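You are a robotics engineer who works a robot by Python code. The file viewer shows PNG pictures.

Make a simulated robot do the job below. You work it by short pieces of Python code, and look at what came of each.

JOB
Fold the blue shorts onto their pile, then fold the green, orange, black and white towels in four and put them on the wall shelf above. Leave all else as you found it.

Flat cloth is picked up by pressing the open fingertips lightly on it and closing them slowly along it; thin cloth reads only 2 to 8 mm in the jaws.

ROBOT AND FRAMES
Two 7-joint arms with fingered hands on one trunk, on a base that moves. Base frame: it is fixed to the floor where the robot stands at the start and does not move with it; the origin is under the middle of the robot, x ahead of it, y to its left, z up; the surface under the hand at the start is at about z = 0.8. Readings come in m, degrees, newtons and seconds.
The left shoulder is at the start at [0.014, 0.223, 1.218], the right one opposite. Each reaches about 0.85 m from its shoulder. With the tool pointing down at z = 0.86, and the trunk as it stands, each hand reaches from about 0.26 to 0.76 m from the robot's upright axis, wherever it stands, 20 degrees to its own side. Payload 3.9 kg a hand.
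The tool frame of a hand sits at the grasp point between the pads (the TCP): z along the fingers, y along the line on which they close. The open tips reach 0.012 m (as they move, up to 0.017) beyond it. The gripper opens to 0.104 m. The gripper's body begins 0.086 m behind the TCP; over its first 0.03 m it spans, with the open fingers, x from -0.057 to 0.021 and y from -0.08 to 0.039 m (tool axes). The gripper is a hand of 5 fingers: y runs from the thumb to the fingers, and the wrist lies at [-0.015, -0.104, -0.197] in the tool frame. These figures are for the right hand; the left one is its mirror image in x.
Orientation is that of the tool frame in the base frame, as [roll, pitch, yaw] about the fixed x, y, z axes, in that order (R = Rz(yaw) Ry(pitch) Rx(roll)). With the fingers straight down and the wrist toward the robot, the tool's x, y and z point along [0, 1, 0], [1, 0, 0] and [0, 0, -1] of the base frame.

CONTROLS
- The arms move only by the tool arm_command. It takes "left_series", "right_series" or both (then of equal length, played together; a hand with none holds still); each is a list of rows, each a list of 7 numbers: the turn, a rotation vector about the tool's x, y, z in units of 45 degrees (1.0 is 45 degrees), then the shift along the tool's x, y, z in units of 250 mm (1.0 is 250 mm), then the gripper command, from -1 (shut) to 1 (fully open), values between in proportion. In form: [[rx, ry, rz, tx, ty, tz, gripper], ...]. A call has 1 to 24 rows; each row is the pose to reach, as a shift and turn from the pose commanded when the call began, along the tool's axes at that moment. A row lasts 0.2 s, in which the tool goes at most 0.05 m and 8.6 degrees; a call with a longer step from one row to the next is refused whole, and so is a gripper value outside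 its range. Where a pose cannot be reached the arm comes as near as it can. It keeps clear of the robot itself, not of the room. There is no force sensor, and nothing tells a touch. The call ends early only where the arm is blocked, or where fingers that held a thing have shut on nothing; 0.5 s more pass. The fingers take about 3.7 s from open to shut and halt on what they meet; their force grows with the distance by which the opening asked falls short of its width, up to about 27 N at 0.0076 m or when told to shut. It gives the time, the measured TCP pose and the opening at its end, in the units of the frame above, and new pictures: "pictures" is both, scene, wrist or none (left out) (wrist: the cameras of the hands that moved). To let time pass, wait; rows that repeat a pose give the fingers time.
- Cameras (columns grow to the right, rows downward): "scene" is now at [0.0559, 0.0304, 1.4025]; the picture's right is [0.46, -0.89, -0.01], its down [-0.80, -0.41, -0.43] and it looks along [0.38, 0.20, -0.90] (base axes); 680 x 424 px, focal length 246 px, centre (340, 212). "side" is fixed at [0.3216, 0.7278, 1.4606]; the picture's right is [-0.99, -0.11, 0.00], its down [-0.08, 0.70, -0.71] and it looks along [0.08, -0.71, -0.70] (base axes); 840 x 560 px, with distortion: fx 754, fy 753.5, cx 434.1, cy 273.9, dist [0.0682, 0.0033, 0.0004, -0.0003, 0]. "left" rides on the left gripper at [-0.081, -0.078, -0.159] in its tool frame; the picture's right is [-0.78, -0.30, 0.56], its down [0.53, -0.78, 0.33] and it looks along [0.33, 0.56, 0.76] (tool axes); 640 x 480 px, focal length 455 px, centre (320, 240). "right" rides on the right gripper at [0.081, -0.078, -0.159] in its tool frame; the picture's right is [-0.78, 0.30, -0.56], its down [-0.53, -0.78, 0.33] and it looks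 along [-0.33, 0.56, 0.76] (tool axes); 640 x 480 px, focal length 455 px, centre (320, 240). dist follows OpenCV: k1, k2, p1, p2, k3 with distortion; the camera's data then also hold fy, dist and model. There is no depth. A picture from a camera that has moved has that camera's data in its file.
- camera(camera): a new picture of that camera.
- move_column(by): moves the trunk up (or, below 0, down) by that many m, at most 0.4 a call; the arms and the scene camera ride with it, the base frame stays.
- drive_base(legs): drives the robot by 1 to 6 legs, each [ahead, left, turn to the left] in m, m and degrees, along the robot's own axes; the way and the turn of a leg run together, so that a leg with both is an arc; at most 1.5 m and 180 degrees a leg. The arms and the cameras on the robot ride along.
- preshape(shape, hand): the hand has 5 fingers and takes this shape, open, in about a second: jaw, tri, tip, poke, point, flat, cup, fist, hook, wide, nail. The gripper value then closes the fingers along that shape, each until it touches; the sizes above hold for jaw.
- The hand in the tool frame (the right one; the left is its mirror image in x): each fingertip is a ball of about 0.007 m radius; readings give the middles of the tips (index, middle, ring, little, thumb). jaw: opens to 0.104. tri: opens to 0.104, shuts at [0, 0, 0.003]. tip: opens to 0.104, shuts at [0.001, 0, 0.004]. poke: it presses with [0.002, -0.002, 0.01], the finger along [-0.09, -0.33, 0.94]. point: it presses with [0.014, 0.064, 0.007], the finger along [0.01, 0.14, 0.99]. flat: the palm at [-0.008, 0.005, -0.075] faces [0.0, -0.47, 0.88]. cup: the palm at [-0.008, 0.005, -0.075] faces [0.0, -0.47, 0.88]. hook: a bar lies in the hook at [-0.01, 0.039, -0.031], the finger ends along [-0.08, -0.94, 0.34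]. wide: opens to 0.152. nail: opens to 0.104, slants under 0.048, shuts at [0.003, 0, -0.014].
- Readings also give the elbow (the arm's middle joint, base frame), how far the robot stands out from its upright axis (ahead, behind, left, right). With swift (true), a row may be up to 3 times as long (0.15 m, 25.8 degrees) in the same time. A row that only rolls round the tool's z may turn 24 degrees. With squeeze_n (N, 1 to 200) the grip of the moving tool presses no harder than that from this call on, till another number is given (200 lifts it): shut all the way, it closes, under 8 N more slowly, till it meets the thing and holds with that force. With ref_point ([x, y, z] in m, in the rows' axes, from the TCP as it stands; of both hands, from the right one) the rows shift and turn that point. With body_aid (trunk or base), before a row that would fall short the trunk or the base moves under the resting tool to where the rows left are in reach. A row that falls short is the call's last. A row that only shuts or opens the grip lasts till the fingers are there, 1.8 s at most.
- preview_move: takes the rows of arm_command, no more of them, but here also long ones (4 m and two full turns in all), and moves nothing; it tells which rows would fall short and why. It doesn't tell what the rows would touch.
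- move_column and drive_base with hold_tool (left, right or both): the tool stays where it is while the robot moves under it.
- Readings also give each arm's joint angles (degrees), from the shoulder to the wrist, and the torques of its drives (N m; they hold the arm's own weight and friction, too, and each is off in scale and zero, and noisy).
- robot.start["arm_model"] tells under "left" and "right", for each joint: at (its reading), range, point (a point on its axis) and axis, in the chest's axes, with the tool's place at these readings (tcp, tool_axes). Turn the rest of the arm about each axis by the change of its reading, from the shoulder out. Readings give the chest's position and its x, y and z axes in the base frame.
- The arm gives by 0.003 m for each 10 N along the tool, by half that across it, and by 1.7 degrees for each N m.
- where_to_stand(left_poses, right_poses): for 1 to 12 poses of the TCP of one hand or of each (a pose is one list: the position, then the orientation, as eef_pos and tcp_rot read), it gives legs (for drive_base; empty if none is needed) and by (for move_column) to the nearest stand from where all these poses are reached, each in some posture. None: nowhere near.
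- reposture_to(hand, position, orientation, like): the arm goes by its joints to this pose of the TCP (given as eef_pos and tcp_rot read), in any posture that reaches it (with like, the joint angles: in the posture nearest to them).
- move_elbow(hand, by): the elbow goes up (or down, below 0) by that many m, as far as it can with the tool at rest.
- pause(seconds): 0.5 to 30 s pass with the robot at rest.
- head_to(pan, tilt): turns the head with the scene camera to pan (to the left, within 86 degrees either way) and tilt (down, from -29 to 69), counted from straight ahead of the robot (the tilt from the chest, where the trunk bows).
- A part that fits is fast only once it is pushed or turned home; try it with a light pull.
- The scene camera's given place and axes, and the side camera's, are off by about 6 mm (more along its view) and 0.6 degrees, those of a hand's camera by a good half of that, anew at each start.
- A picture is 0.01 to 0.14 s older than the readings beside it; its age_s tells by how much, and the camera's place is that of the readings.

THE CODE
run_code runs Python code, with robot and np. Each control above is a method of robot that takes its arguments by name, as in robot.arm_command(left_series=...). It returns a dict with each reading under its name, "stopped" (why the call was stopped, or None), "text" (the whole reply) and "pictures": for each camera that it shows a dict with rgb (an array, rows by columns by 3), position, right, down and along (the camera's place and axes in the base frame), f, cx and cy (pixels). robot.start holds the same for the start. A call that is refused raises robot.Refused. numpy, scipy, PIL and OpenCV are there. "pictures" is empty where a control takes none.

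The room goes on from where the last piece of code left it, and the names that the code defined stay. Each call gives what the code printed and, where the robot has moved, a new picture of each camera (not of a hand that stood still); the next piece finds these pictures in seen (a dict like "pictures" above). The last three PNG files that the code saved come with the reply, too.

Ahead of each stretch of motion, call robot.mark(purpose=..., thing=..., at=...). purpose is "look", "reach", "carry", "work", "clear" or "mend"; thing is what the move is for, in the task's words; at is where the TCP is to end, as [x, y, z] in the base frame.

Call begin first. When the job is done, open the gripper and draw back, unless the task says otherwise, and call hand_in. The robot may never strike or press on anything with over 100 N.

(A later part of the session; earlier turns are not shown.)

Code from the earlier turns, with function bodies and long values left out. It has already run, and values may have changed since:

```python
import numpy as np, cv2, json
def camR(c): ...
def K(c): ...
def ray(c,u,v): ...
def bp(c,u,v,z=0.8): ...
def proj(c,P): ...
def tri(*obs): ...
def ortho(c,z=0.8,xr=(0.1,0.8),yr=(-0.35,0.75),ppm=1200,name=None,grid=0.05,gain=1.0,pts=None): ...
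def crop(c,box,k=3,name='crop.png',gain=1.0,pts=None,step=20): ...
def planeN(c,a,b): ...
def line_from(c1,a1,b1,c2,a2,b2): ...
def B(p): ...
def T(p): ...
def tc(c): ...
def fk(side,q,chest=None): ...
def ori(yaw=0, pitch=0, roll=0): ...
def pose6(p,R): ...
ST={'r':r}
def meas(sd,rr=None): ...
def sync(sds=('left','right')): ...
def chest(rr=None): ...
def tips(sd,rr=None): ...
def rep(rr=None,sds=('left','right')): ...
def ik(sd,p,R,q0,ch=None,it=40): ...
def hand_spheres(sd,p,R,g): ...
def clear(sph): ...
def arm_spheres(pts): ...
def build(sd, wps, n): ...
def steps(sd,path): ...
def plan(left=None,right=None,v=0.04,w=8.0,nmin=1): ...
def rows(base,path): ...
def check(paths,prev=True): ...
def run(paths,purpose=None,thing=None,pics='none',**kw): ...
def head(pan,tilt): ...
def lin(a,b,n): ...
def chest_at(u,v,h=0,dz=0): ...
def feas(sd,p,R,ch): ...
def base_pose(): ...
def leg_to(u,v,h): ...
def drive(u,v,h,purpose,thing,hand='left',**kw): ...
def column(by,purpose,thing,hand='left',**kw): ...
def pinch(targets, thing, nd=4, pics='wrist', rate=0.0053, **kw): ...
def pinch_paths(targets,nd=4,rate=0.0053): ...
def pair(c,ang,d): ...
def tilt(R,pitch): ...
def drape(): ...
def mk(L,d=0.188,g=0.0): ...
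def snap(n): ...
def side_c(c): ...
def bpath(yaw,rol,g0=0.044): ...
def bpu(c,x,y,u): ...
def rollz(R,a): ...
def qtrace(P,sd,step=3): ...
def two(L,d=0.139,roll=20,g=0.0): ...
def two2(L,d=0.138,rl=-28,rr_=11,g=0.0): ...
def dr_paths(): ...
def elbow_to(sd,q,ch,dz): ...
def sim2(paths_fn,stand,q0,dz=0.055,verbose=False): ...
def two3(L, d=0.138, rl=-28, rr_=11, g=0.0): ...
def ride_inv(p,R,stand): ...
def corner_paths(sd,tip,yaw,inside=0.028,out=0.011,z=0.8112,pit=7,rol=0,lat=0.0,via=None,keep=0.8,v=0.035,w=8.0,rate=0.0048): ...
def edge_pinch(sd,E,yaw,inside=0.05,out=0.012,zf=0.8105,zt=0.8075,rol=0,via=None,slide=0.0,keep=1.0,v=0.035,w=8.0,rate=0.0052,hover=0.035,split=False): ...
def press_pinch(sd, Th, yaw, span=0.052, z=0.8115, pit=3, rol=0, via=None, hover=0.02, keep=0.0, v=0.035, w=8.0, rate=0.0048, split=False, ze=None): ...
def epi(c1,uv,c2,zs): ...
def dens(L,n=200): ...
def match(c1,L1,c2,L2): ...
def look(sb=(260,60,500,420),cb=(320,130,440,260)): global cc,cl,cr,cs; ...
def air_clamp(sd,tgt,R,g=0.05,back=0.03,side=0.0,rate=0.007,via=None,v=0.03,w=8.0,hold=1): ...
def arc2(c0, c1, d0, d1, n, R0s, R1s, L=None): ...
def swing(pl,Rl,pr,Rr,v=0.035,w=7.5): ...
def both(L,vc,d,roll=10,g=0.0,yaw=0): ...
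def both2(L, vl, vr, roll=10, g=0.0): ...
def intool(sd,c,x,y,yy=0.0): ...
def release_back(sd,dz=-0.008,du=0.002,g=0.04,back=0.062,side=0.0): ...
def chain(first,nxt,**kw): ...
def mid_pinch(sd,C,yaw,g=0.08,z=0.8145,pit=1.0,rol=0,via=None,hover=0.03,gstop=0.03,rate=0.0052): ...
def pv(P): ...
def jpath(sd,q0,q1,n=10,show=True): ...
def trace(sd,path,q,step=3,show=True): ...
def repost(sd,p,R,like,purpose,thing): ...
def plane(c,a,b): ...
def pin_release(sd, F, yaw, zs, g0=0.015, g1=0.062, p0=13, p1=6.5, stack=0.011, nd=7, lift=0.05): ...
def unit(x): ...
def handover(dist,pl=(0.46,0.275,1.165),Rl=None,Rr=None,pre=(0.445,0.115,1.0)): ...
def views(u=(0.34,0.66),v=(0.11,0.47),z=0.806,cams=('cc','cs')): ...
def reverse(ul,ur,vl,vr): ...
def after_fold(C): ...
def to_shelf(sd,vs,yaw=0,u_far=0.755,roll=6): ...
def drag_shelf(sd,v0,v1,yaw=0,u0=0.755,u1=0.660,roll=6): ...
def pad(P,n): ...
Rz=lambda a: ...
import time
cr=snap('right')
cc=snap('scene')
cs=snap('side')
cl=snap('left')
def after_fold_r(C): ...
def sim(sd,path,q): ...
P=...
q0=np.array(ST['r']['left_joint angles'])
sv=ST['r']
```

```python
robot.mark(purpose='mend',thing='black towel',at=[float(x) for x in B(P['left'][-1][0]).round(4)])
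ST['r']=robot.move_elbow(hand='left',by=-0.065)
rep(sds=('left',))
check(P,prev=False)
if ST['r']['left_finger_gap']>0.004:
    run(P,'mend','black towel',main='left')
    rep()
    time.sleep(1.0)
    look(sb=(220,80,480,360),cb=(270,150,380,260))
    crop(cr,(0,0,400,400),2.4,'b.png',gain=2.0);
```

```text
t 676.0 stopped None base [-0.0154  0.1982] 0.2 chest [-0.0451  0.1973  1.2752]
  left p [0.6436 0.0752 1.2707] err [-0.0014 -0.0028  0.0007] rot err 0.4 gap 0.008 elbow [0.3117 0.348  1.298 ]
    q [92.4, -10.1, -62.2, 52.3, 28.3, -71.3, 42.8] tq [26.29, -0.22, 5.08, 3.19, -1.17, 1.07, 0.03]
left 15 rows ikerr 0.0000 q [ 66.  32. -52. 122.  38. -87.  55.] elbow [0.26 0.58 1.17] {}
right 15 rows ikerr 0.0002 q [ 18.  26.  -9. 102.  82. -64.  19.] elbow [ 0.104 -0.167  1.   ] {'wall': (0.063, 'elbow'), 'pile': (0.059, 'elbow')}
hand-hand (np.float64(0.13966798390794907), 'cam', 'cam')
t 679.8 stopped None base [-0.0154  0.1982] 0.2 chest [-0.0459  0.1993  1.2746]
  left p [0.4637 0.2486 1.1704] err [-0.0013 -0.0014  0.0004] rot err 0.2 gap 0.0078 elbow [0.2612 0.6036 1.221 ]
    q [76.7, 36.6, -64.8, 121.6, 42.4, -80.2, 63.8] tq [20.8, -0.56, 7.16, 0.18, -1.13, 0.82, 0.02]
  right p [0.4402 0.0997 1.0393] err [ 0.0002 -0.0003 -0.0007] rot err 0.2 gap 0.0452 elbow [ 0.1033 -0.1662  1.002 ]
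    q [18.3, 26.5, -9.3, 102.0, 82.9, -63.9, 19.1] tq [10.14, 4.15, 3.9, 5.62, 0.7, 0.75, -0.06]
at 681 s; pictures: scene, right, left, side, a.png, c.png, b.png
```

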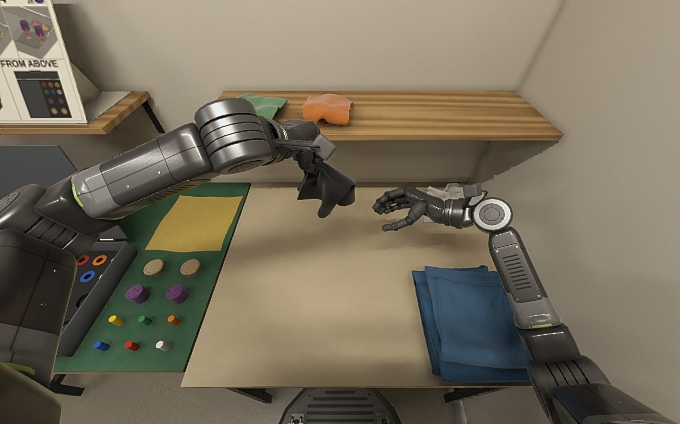

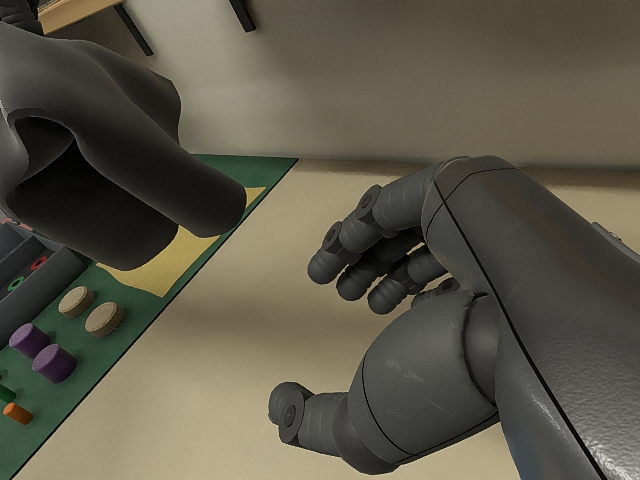

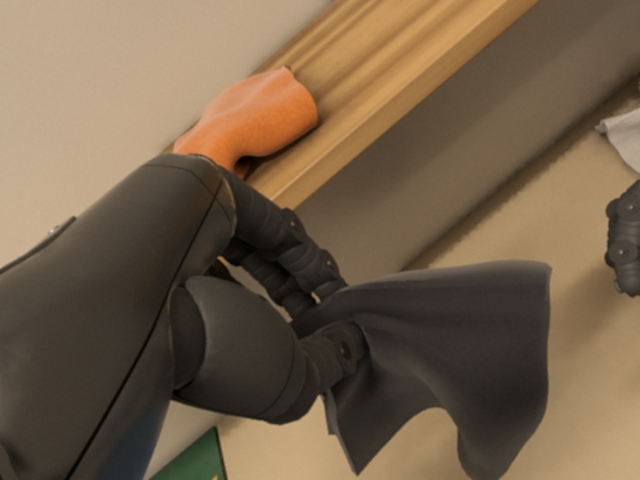

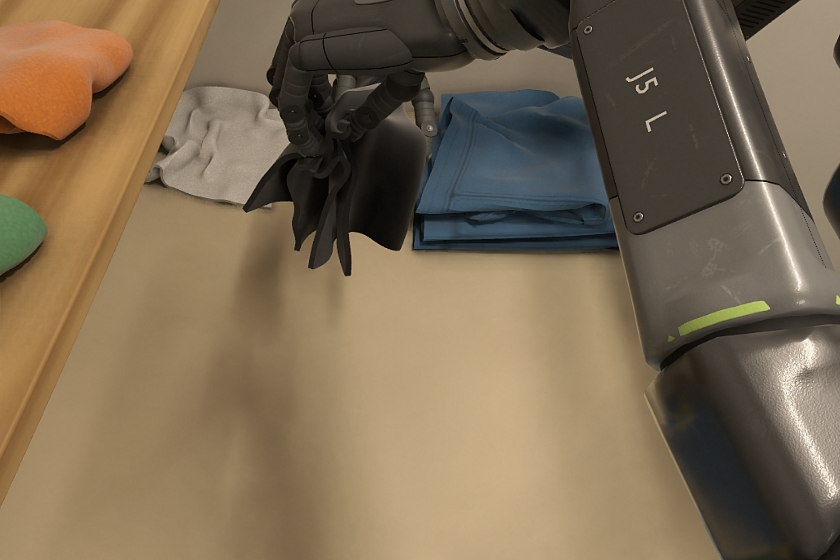

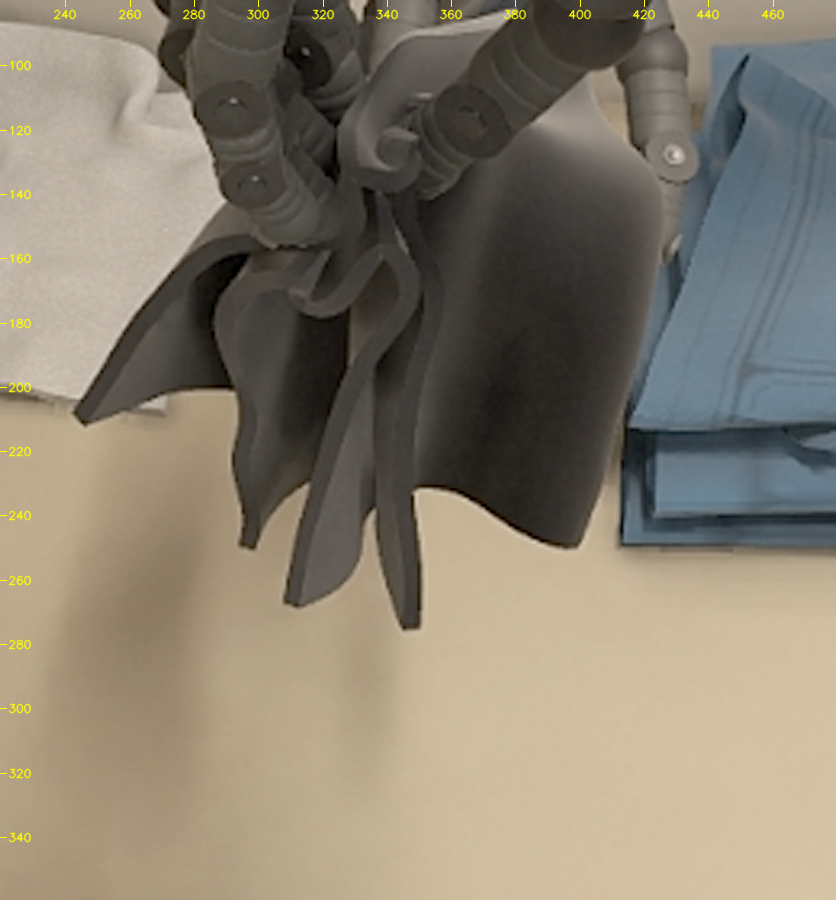

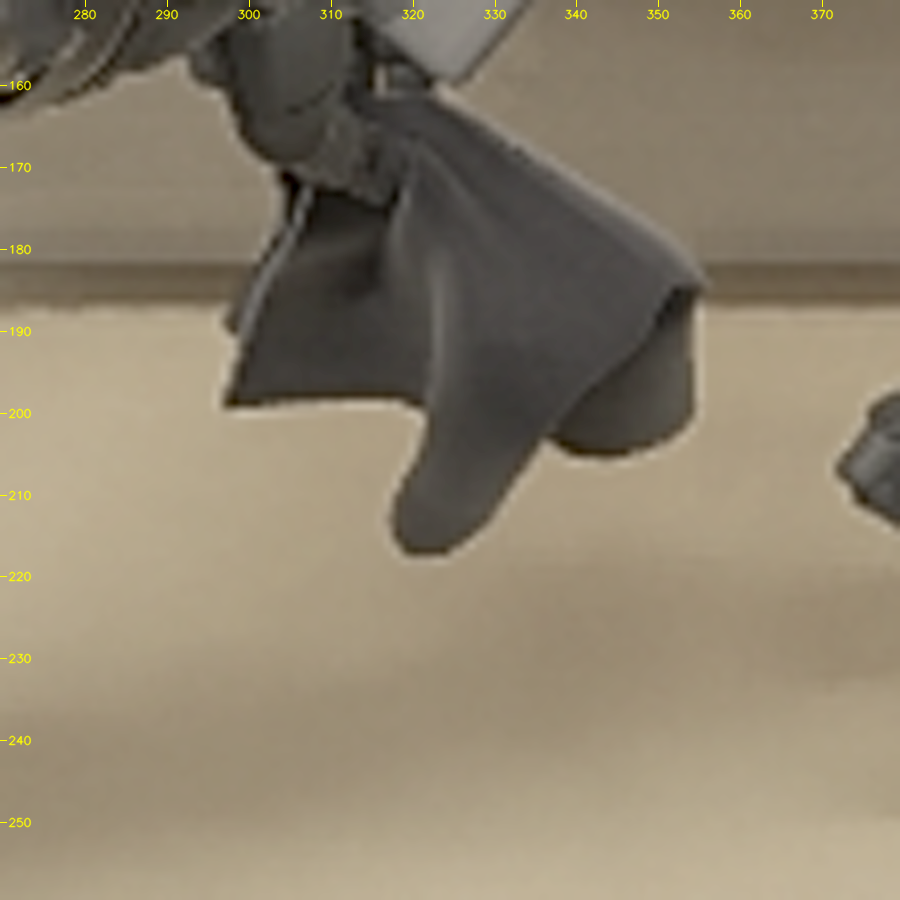

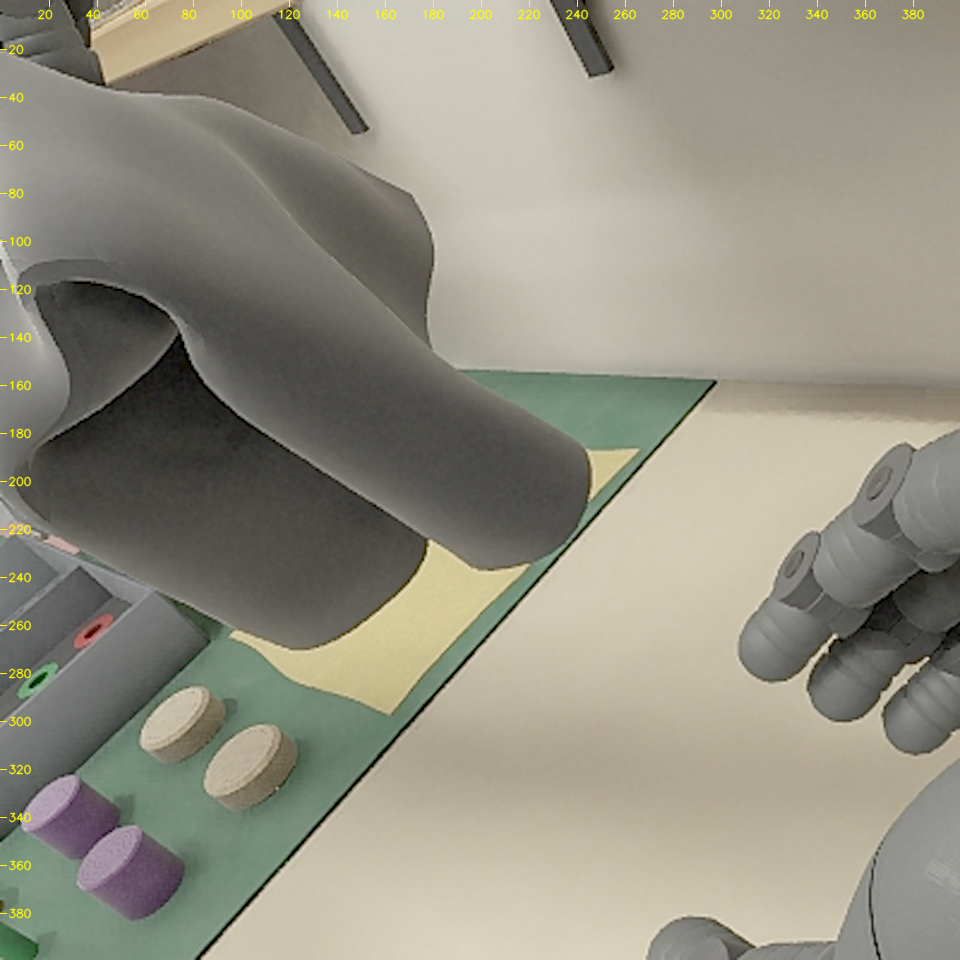

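```python
look(sb=None,cb=None)
crop(cc,(290,150,370,230),11,'c.png',gain=2.2,step=10)
crop(cr,(0,0,300,300),3.2,'b.png',gain=2.2)
crop(cl,(300,220,600,480),3.2,'a.png',gain=2.2)
print(cr['position'],cl['position'],cr['down'],cr['right'])
```

```text
[ 0.3799 -0.023   1.178 ] [0.3256 0.2199 1.3047] [-0.7079 -0.1476 -0.6908] [ 0.542  -0.7405 -0.3973]
at 681 s; pictures: c.png, b.png, a.png
```

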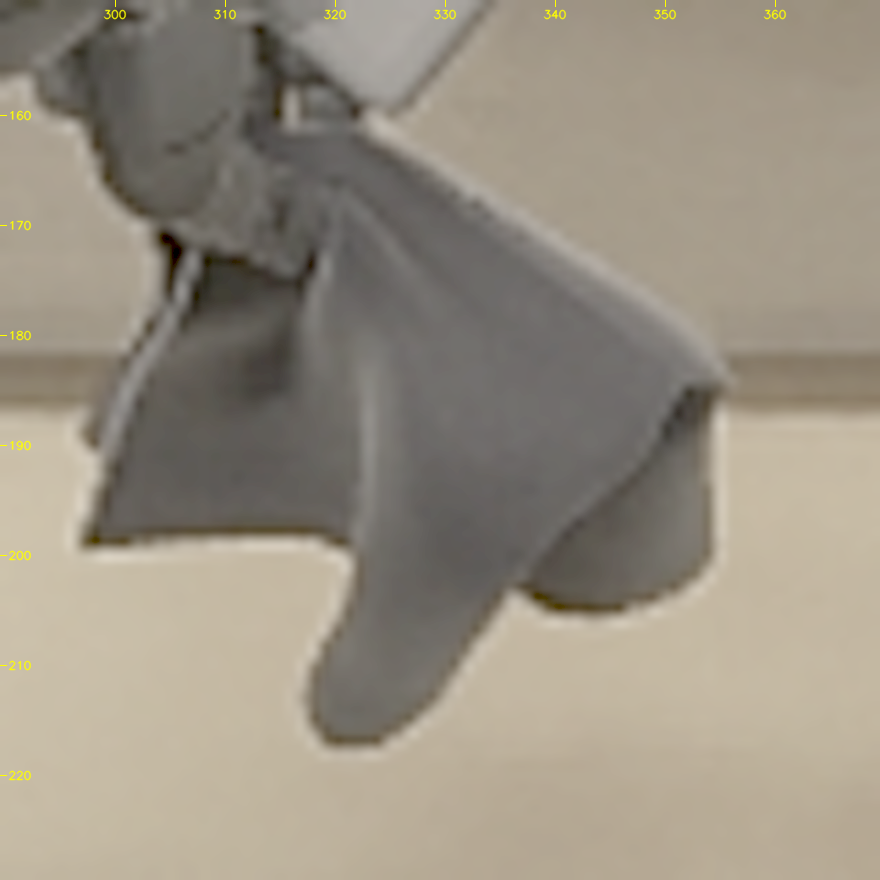

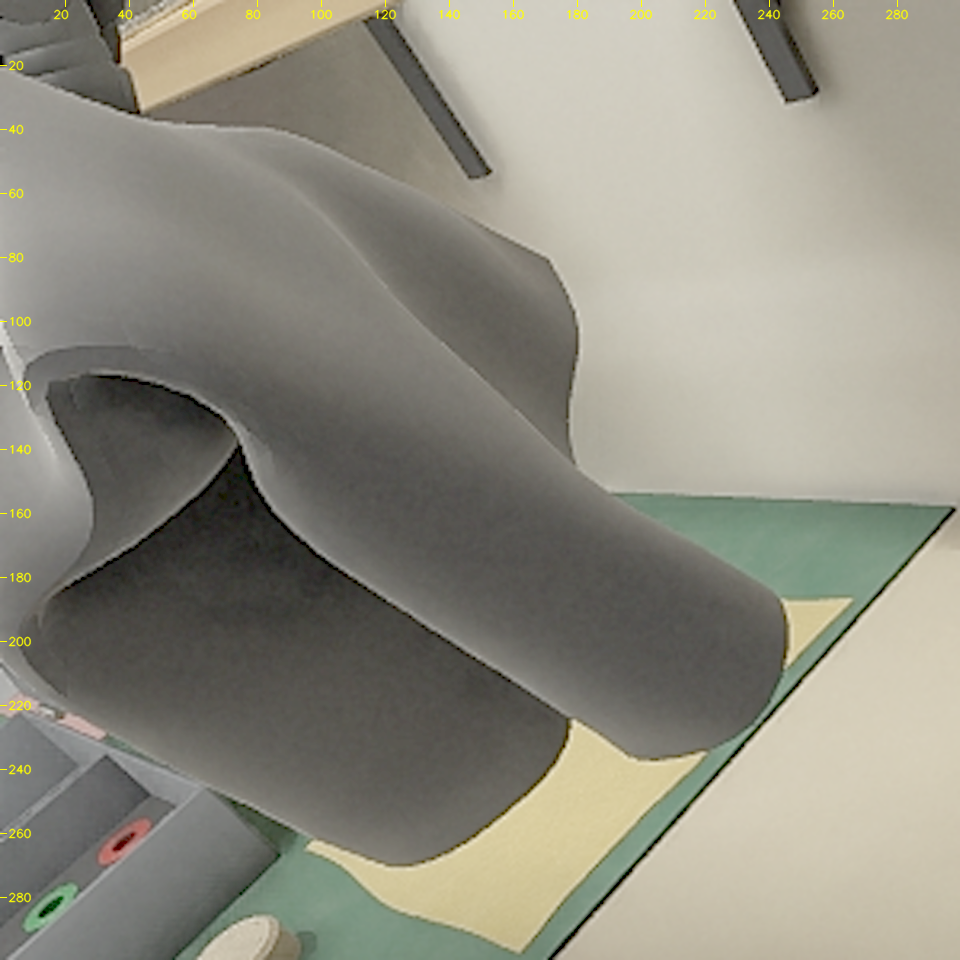

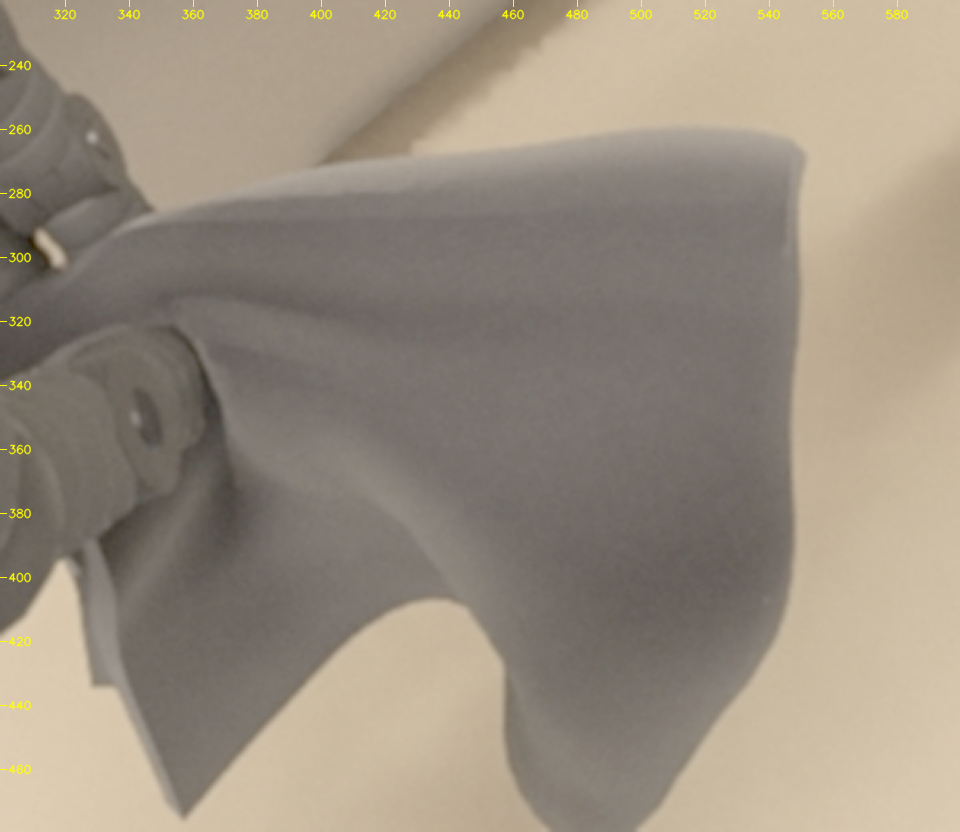

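```python
print('far lobe');F_=match(cr,[(197,236),(215,235),(232,226),(244,208),(243,188)],cc,[(336,202.5),(340,204.5),(345,205),(350,203.5),(353.8,200),(354.2,192)])
print('near lobe');N_=match(cr,[(100,263),(125,270),(150,260),(170,242),(177,226)],cc,[(322,201),(319,207),(317.7,213),(319.5,216.5),(323,217),(328,214),(333,207),(336,202.5)])
print('apex',tri((cr,20,112),(cl,549,268),(cc,355.5,184.5)))
print('near lobe side cam',tri((cs,398,249),(cc,321,217)),tri((cs,398,249),(cr,110,267)))
print('A4',tri((cs,347,275),(cl,357,475),(cc,297.3,199)))
print('A3',tri((cs,311,268),(cc,297.5,189.5)),tri((cs,311,268),(cl,329,434)))
print('A1',tri((cs,245,210),(cr,171,81)))
```

```text
far lobe
(197, 236) (array([0.4581, 0.1888, 1.0579]), [0.0014, 0.0014])
(215, 235) (array([0.4663, 0.1887, 1.0498]), [0.001, 0.001])
(232, 226) (array([0.4708, 0.1746, 1.0536]), [0.0, 0.0])
(244, 208) (array([0.4788, 0.1667, 1.0604]), [0.0002, 0.0002])
(243, 188) (array([0.4848, 0.1663, 1.0695]), [0.0001, 0.0001])
near lobe
(100, 263) (array([0.4206, 0.2417, 1.0605]), [0.0, 0.0])
(125, 270) (array([0.4282, 0.239 , 1.0488]), [0.0015, 0.0015])
(150, 260) (array([0.4404, 0.2329, 1.0437]), [0.0001, 0.0001])
(170, 242) (array([0.4535, 0.2212, 1.0487]), [0.0, 0.0])
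(177, 226) (array([0.4734, 0.2518, 1.037 ]), [0.0001, 0.0001])
apex (array([0.4274, 0.1691, 1.1535]), [0.0006, 0.0012, 0.0017])
near lobe side cam (array([0.429 , 0.2436, 1.0508]), [0.0004, 0.0004]) (array([0.4264, 0.246 , 1.0528]), [0.0028, 0.0028])
A4 (array([0.4619, 0.298 , 1.0748]), [0.0023, 0.0029, 0.0014])
A3 (array([0.4876, 0.2999, 1.0838]), [0.0016, 0.0016]) (array([0.4869, 0.2988, 1.0825]), [0.0024, 0.0024])
A1 (array([0.5372, 0.2627, 1.1081]), [0.0001, 0.0001])
at 681 s; pictures: none, as the robot has not moved
```

```python
P=plan(left=[((0.46,0.265,1.15),ori(-65,4,4),0.0),((0.455,0.275,1.135),ori(-120,2,10),0.0)],right=[((0.455,0.125,1.05),ori(30,-8,62),0.04)],v=0.03,w=7.5)
check(P);qtrace(P,'left');print(sim('right',P['right'],np.array(ST['r']['right_joint angles'])))
```

```text
left 18 rows ikerr 0.0000 q [ 79.  30. -62.  81. 111. -89. -71.] elbow [0.281 0.573 1.229] {}
right 18 rows ikerr 0.0001 q [ 37.  24. -19.  84.  88. -81.  20.] elbow [ 0.189 -0.149  1.043] {'shelf': (0.062, 'wrist'), 'pile': (0.06, 'elbow')}
hand-hand (np.float64(0.15709790423743444), 'f', 'f')
preview: every row is in reach
left fingertips at the last pose, as now bent (base frame): [[0.41, 0.315, 1.131], [0.425, 0.31, 1.134], [0.442, 0.308, 1.14], [0.453, 0.303, 1.155], [0.421, 0.332, 1.133]]
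right fingertips at the last pose, as now bent (base frame): [[0.458, 0.199, 1.048], [0.462, 0.192, 1.033], [0.468, 0.183, 1.021], [0.479, 0.169, 1.013], [0.412, 0.161, 1.052]]
    [77, 38, -65, 121, 45, -77, 59]
    [78, 41, -65, 116, 58, -69, 40]
    [80, 41, -66, 108, 76, -65, 12]
    [80, 39, -65, 100, 92, -69, -17]
    [78, 36, -63, 92, 103, -75, -44]
    [79, 32, -62, 85, 109, -84, -63]
    [79, 30, -62, 81, 111, -89, -71]
(array([ 37.,  24., -19.,  84.,  88., -81.,  20.]), array([ 0.189, -0.149,  1.043]), 'vmin', np.float64(-0.167), 'margin', 34)
at 681 s; pictures: scene, side
```

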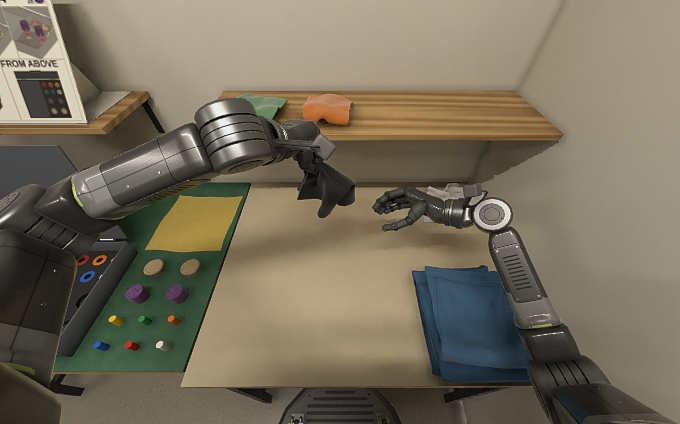

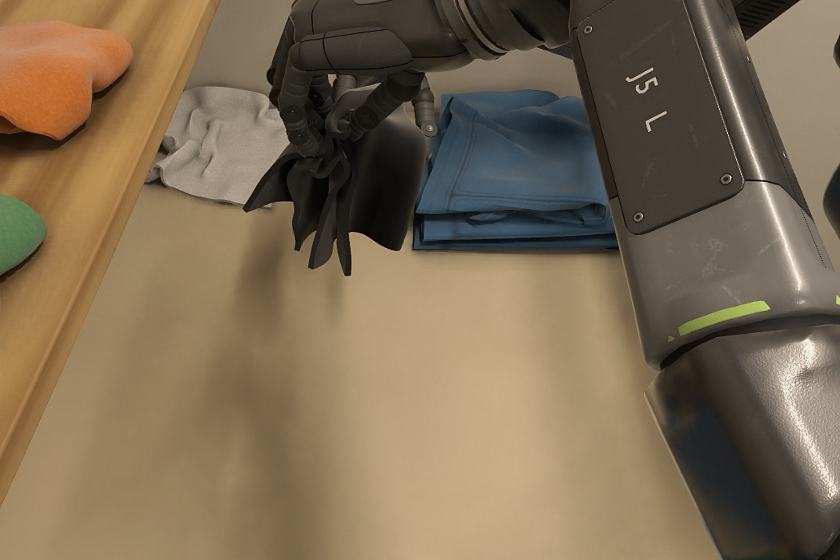

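```python
run(P,'mend','black towel',main='left')
rep()
time.sleep(1.0)
look(sb=(220,100,520,400),cb=(270,150,390,270))
crop(cr,(0,0,420,420),2.3,'b.png',gain=2.0);
```

```text
t 684.7 stopped None base [-0.0154  0.1982] 0.2 chest [-0.0447  0.1996  1.2744]
  left p [0.4537 0.2736 1.1358] err [-0.0013 -0.0014  0.0008] rot err 0.2 gap 0.0074 elbow [0.2807 0.5722 1.226 ]
    q [78.5, 30.3, -60.9, 82.0, 110.3, -89.1, -70.6] tq [24.72, -0.13, 7.53, 1.44, 0.96, 0.6, -0.02]
  right p [0.456  0.1245 1.0486] err [ 0.001  -0.0005 -0.0014] rot err 0.4 gap 0.0405 elbow [ 0.1858 -0.1497  1.042 ]
    q [36.2, 23.8, -19.1, 84.9, 88.2, -80.4, 20.7] tq [13.12, 2.23, 3.91, 5.45, 0.82, 0.53, -0.03]
at 686 s; pictures: scene, right, left, side, a.png, c.png, b.png
```

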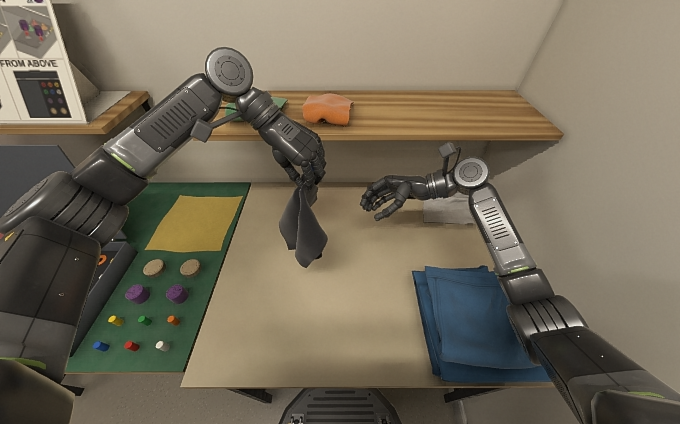

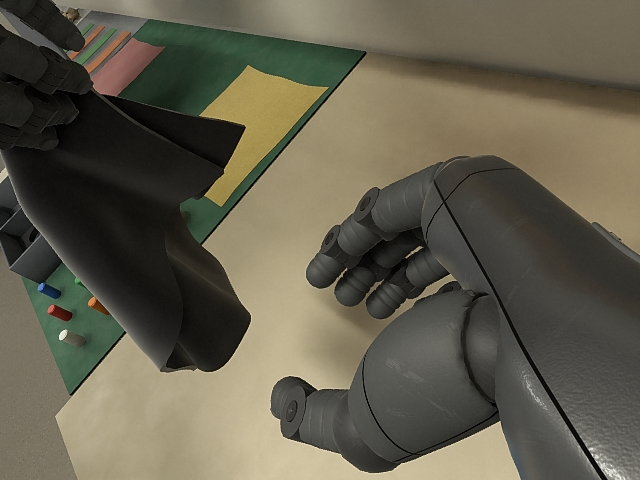

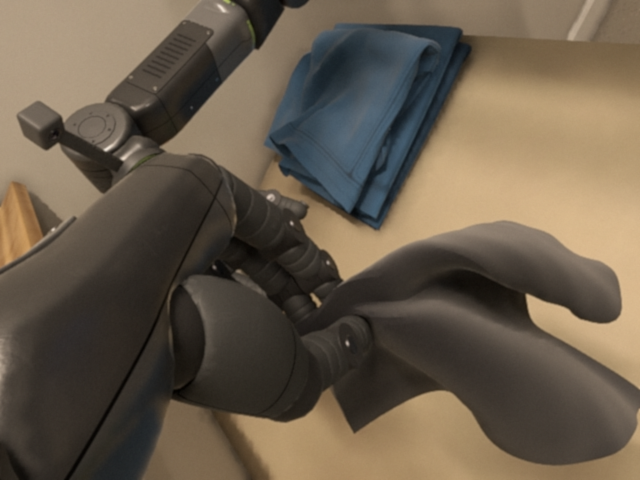

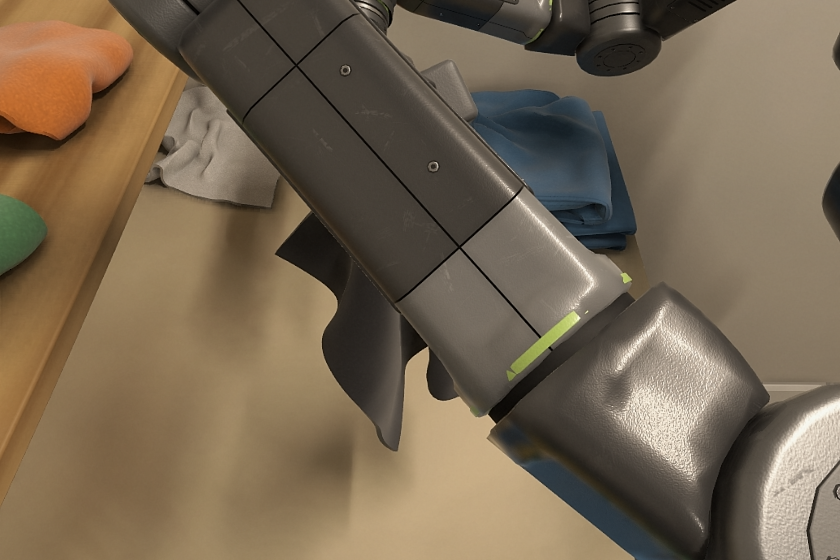

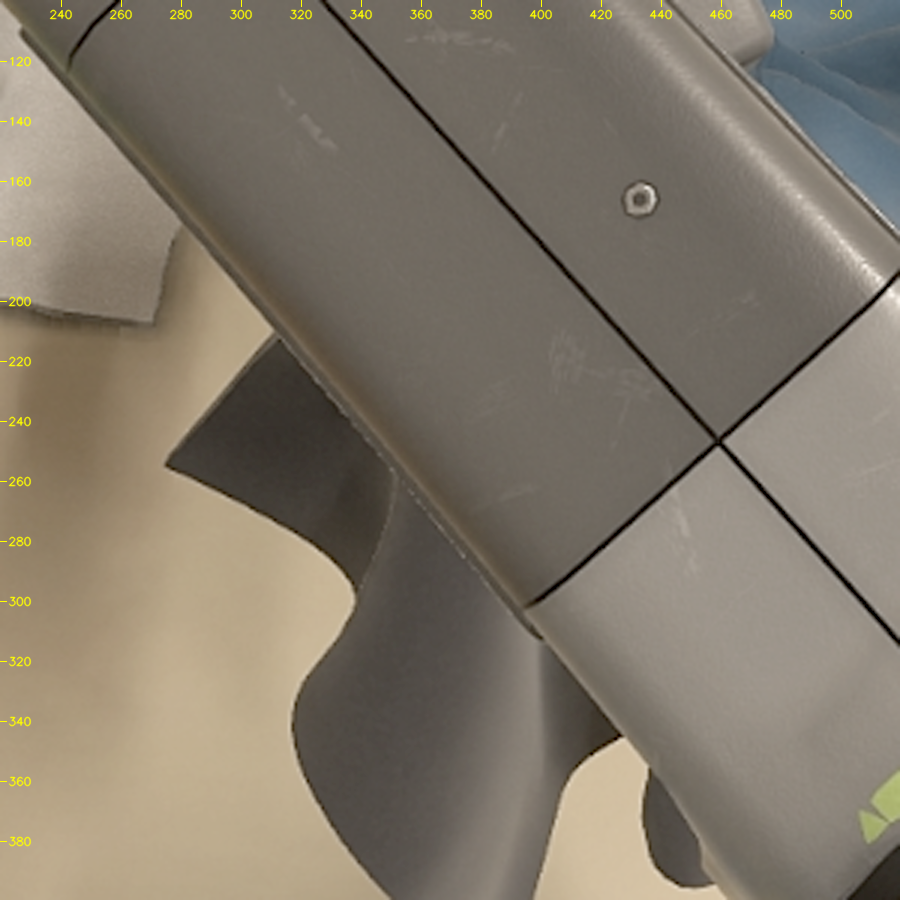

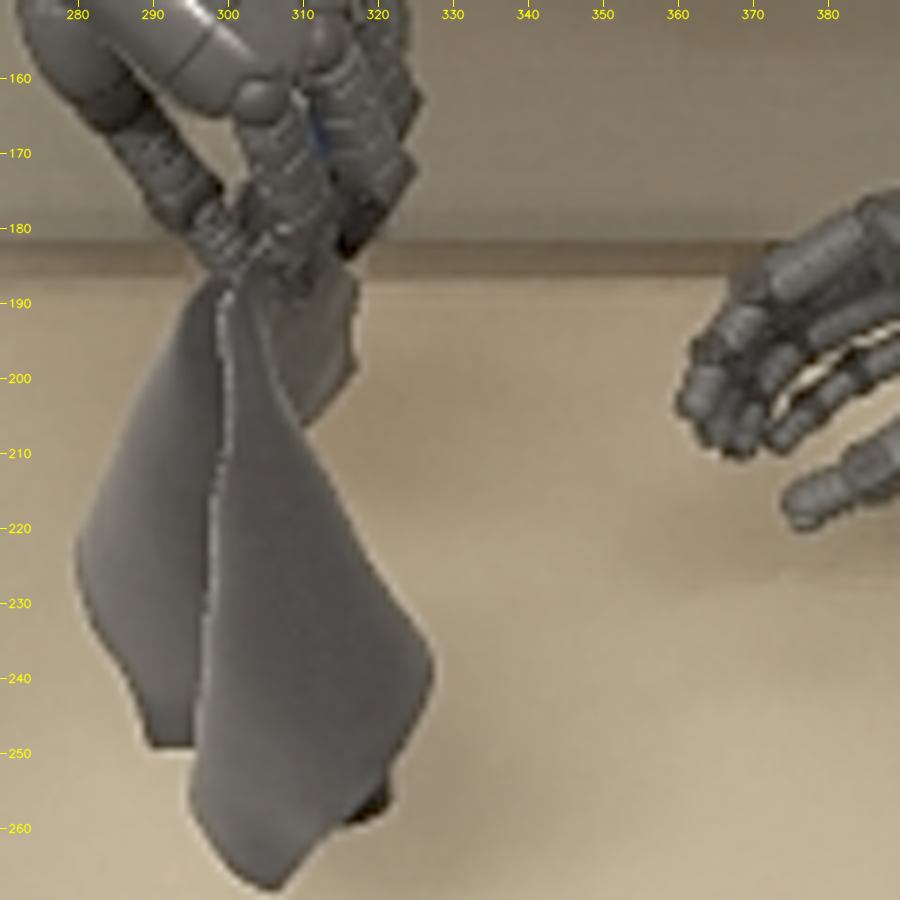

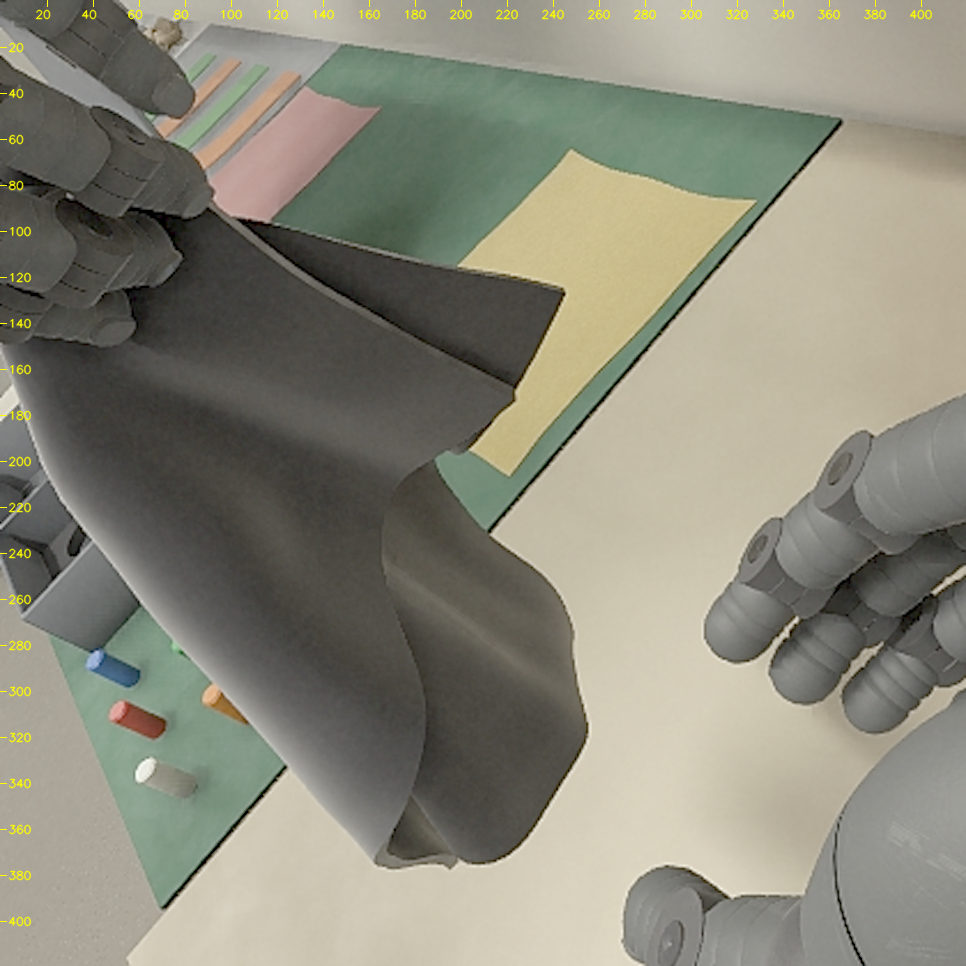

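```python
print('A1',tri((cr,223,169),(cc,317,198)))
print('A4',tri((cr,245,127),(cs,276,254),(cl,355,432)))
E=match(cr,[(190,153),(150,131),(110,103)],cc,[(317,198),(316.5,193),(317.2,188),(315,183)])
E2=match(cr,[(210,186),(200,196)],cc,[(317,198),(313.5,203),(310,206.5)])
E3=match(cr,[(175,210),(167,240),(178,280),(184,320),(170,365)],cc,[(310,207),(316,219),(322,229),(327.5,238),(325,246),(320,254),(313,261),(306,268)])
```

```text
A1 (array([0.4941, 0.2574, 1.0473]), [0.0, 0.0])
A4 (array([0.5227, 0.2574, 1.0559]), [0.0005, 0.0027, 0.0026])
(190, 153) (array([0.4867, 0.2564, 1.0718]), [0.0001, 0.0001])
(150, 131) (array([0.4798, 0.2541, 1.0988]), [0.0001, 0.0001])
(110, 103) (array([0.4742, 0.2564, 1.1191]), [0.0038, 0.0038])
(210, 186) (array([0.4816, 0.2676, 1.0398]), [0.0, 0.0])
(200, 196) (array([0.4732, 0.2734, 1.0377]), [0.0009, 0.0009])
(175, 210) (array([0.4553, 0.2686, 1.047 ]), [0.0002, 0.0002])
(167, 240) (array([0.4379, 0.2597, 1.0427]), [0.0004, 0.0004])
(178, 280) (array([0.4227, 0.247 , 1.0256]), [0.0003, 0.0003])
(184, 320) (array([0.4057, 0.2336, 1.0117]), [0.0002, 0.0002])
(170, 365) (array([0.3724, 0.2462, 0.985 ]), [0.0, 0.0])
at 686 s; pictures: none, as the robot has not moved
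```

```python
P=plan(left=[((0.425,0.275,1.11),ori(-148,20,14),0.0)],right=[((0.47,0.14,1.04),ori(36,-4,62),0.036)],v=0.03,w=7.0)
check(P);qtrace(P,'left');print(sim('right',P['right'],np.array(ST['r']['right_joint angles'])))
```

```text
left 6 rows ikerr 0.0000 q [  73.   24.  -59.   65.  126. -107.  -99.] elbow [0.29  0.538 1.195] {'shelf': (0.034, 'wrist')}
right 6 rows ikerr 0.0002 q [ 41.  20. -21.  75.  91. -83.   9.] elbow [ 0.21  -0.127  1.05 ] {'shelf': (0.032, 'wrist')}
hand-hand (np.float64(0.15076858328875303), 'f', 'f')
preview: every row is in reach
left fingertips at the last pose, as now bent (base frame): [[0.377, 0.317, 1.109], [0.39, 0.307, 1.113], [0.404, 0.299, 1.118], [0.414, 0.291, 1.133], [0.39, 0.329, 1.105]]
right fingertips at the last pose, as now bent (base frame): [[0.467, 0.217, 1.04], [0.471, 0.21, 1.025], [0.478, 0.203, 1.013], [0.492, 0.19, 1.004], [0.429, 0.176, 1.039]]
    [77, 30, -60, 80, 113, -91, -75]
    [74, 26, -59, 70, 122, -101, -91]
    [73, 24, -59, 65, 126, -107, -99]
(array([ 41.,  20., -21.,  75.,  91., -83.,   9.]), array([ 0.21 , -0.127,  1.05 ]), 'vmin', np.float64(-0.147), 'margin', 32)
at 689 s; pictures: scene, side
```

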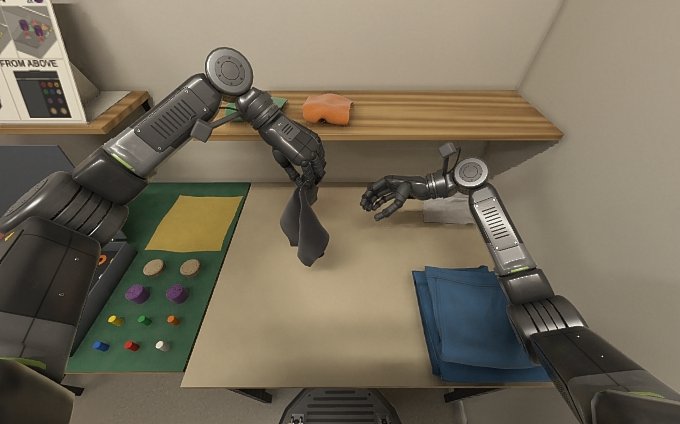

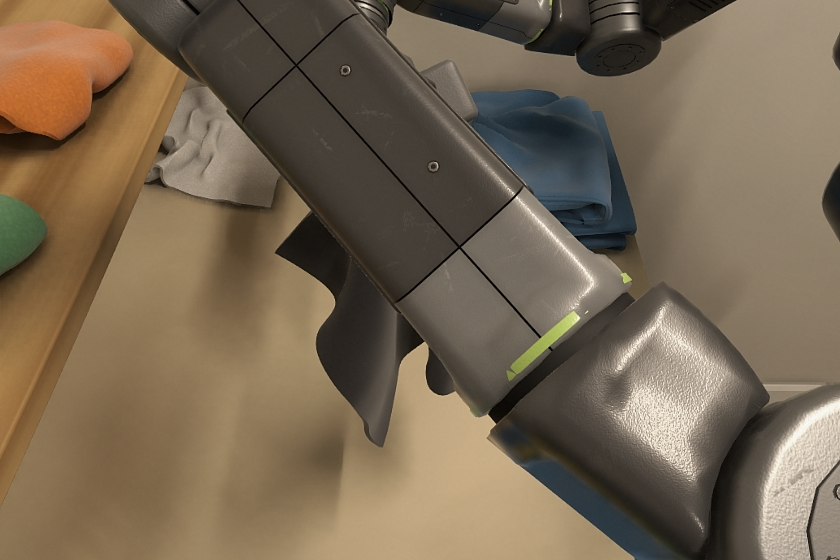

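```python
P=plan(left=[((0.405,0.275,1.115),ori(-146,18,15),0.0)],right=[((0.45,0.145,1.04),ori(36,-4,62),0.036)],v=0.025,w=6.0)
check(P,prev=False)
run(P,'mend','black towel',main='left')
rep()
time.sleep(1.5)
look(sb=(220,100,520,400),cb=(270,160,390,280))
crop(cr,(0,0,420,420),2.3,'b.png',gain=2.0);
```

```text
left 7 rows ikerr 0.0000 q [  71.   28.  -57.   75.  125. -102.  -94.] elbow [0.278 0.562 1.187] {'shelf': (0.059, 'wrist')}
right 7 rows ikerr 0.0001 q [ 37.  21. -21.  81.  90. -82.  12.] elbow [ 0.196 -0.132  1.04 ] {'shelf': (0.052, 'wrist')}
hand-hand (np.float64(0.15169865815451158), 'f', 'f')
t 691.0 stopped None base [-0.0154  0.1982] 0.2 chest [-0.0448  0.1997  1.2742]
  left p [0.4039 0.2738 1.1151] err [-0.0011 -0.0012  0.0001] rot err 0.3 gap 0.0074 elbow [0.2755 0.5627 1.187 ]
    q [70.7, 28.3, -57.1, 76.2, 125.0, -101.3, -93.6] tq [23.15, 0.32, 6.73, 2.77, 1.23, 0.45, 0.04]
  right p [0.4505 0.1445 1.0394] err [ 0.0005 -0.0005 -0.0006] rot err 0.2 gap 0.037 elbow [ 0.1939 -0.1325  1.04  ]
    q [37.1, 20.7, -20.4, 80.9, 90.2, -81.7, 12.3] tq [14.03, 2.02, 3.8, 5.39, 0.87, 0.52, -0.11]
at 693 s; pictures: scene, right, left, side, a.png, c.png, b.png
```

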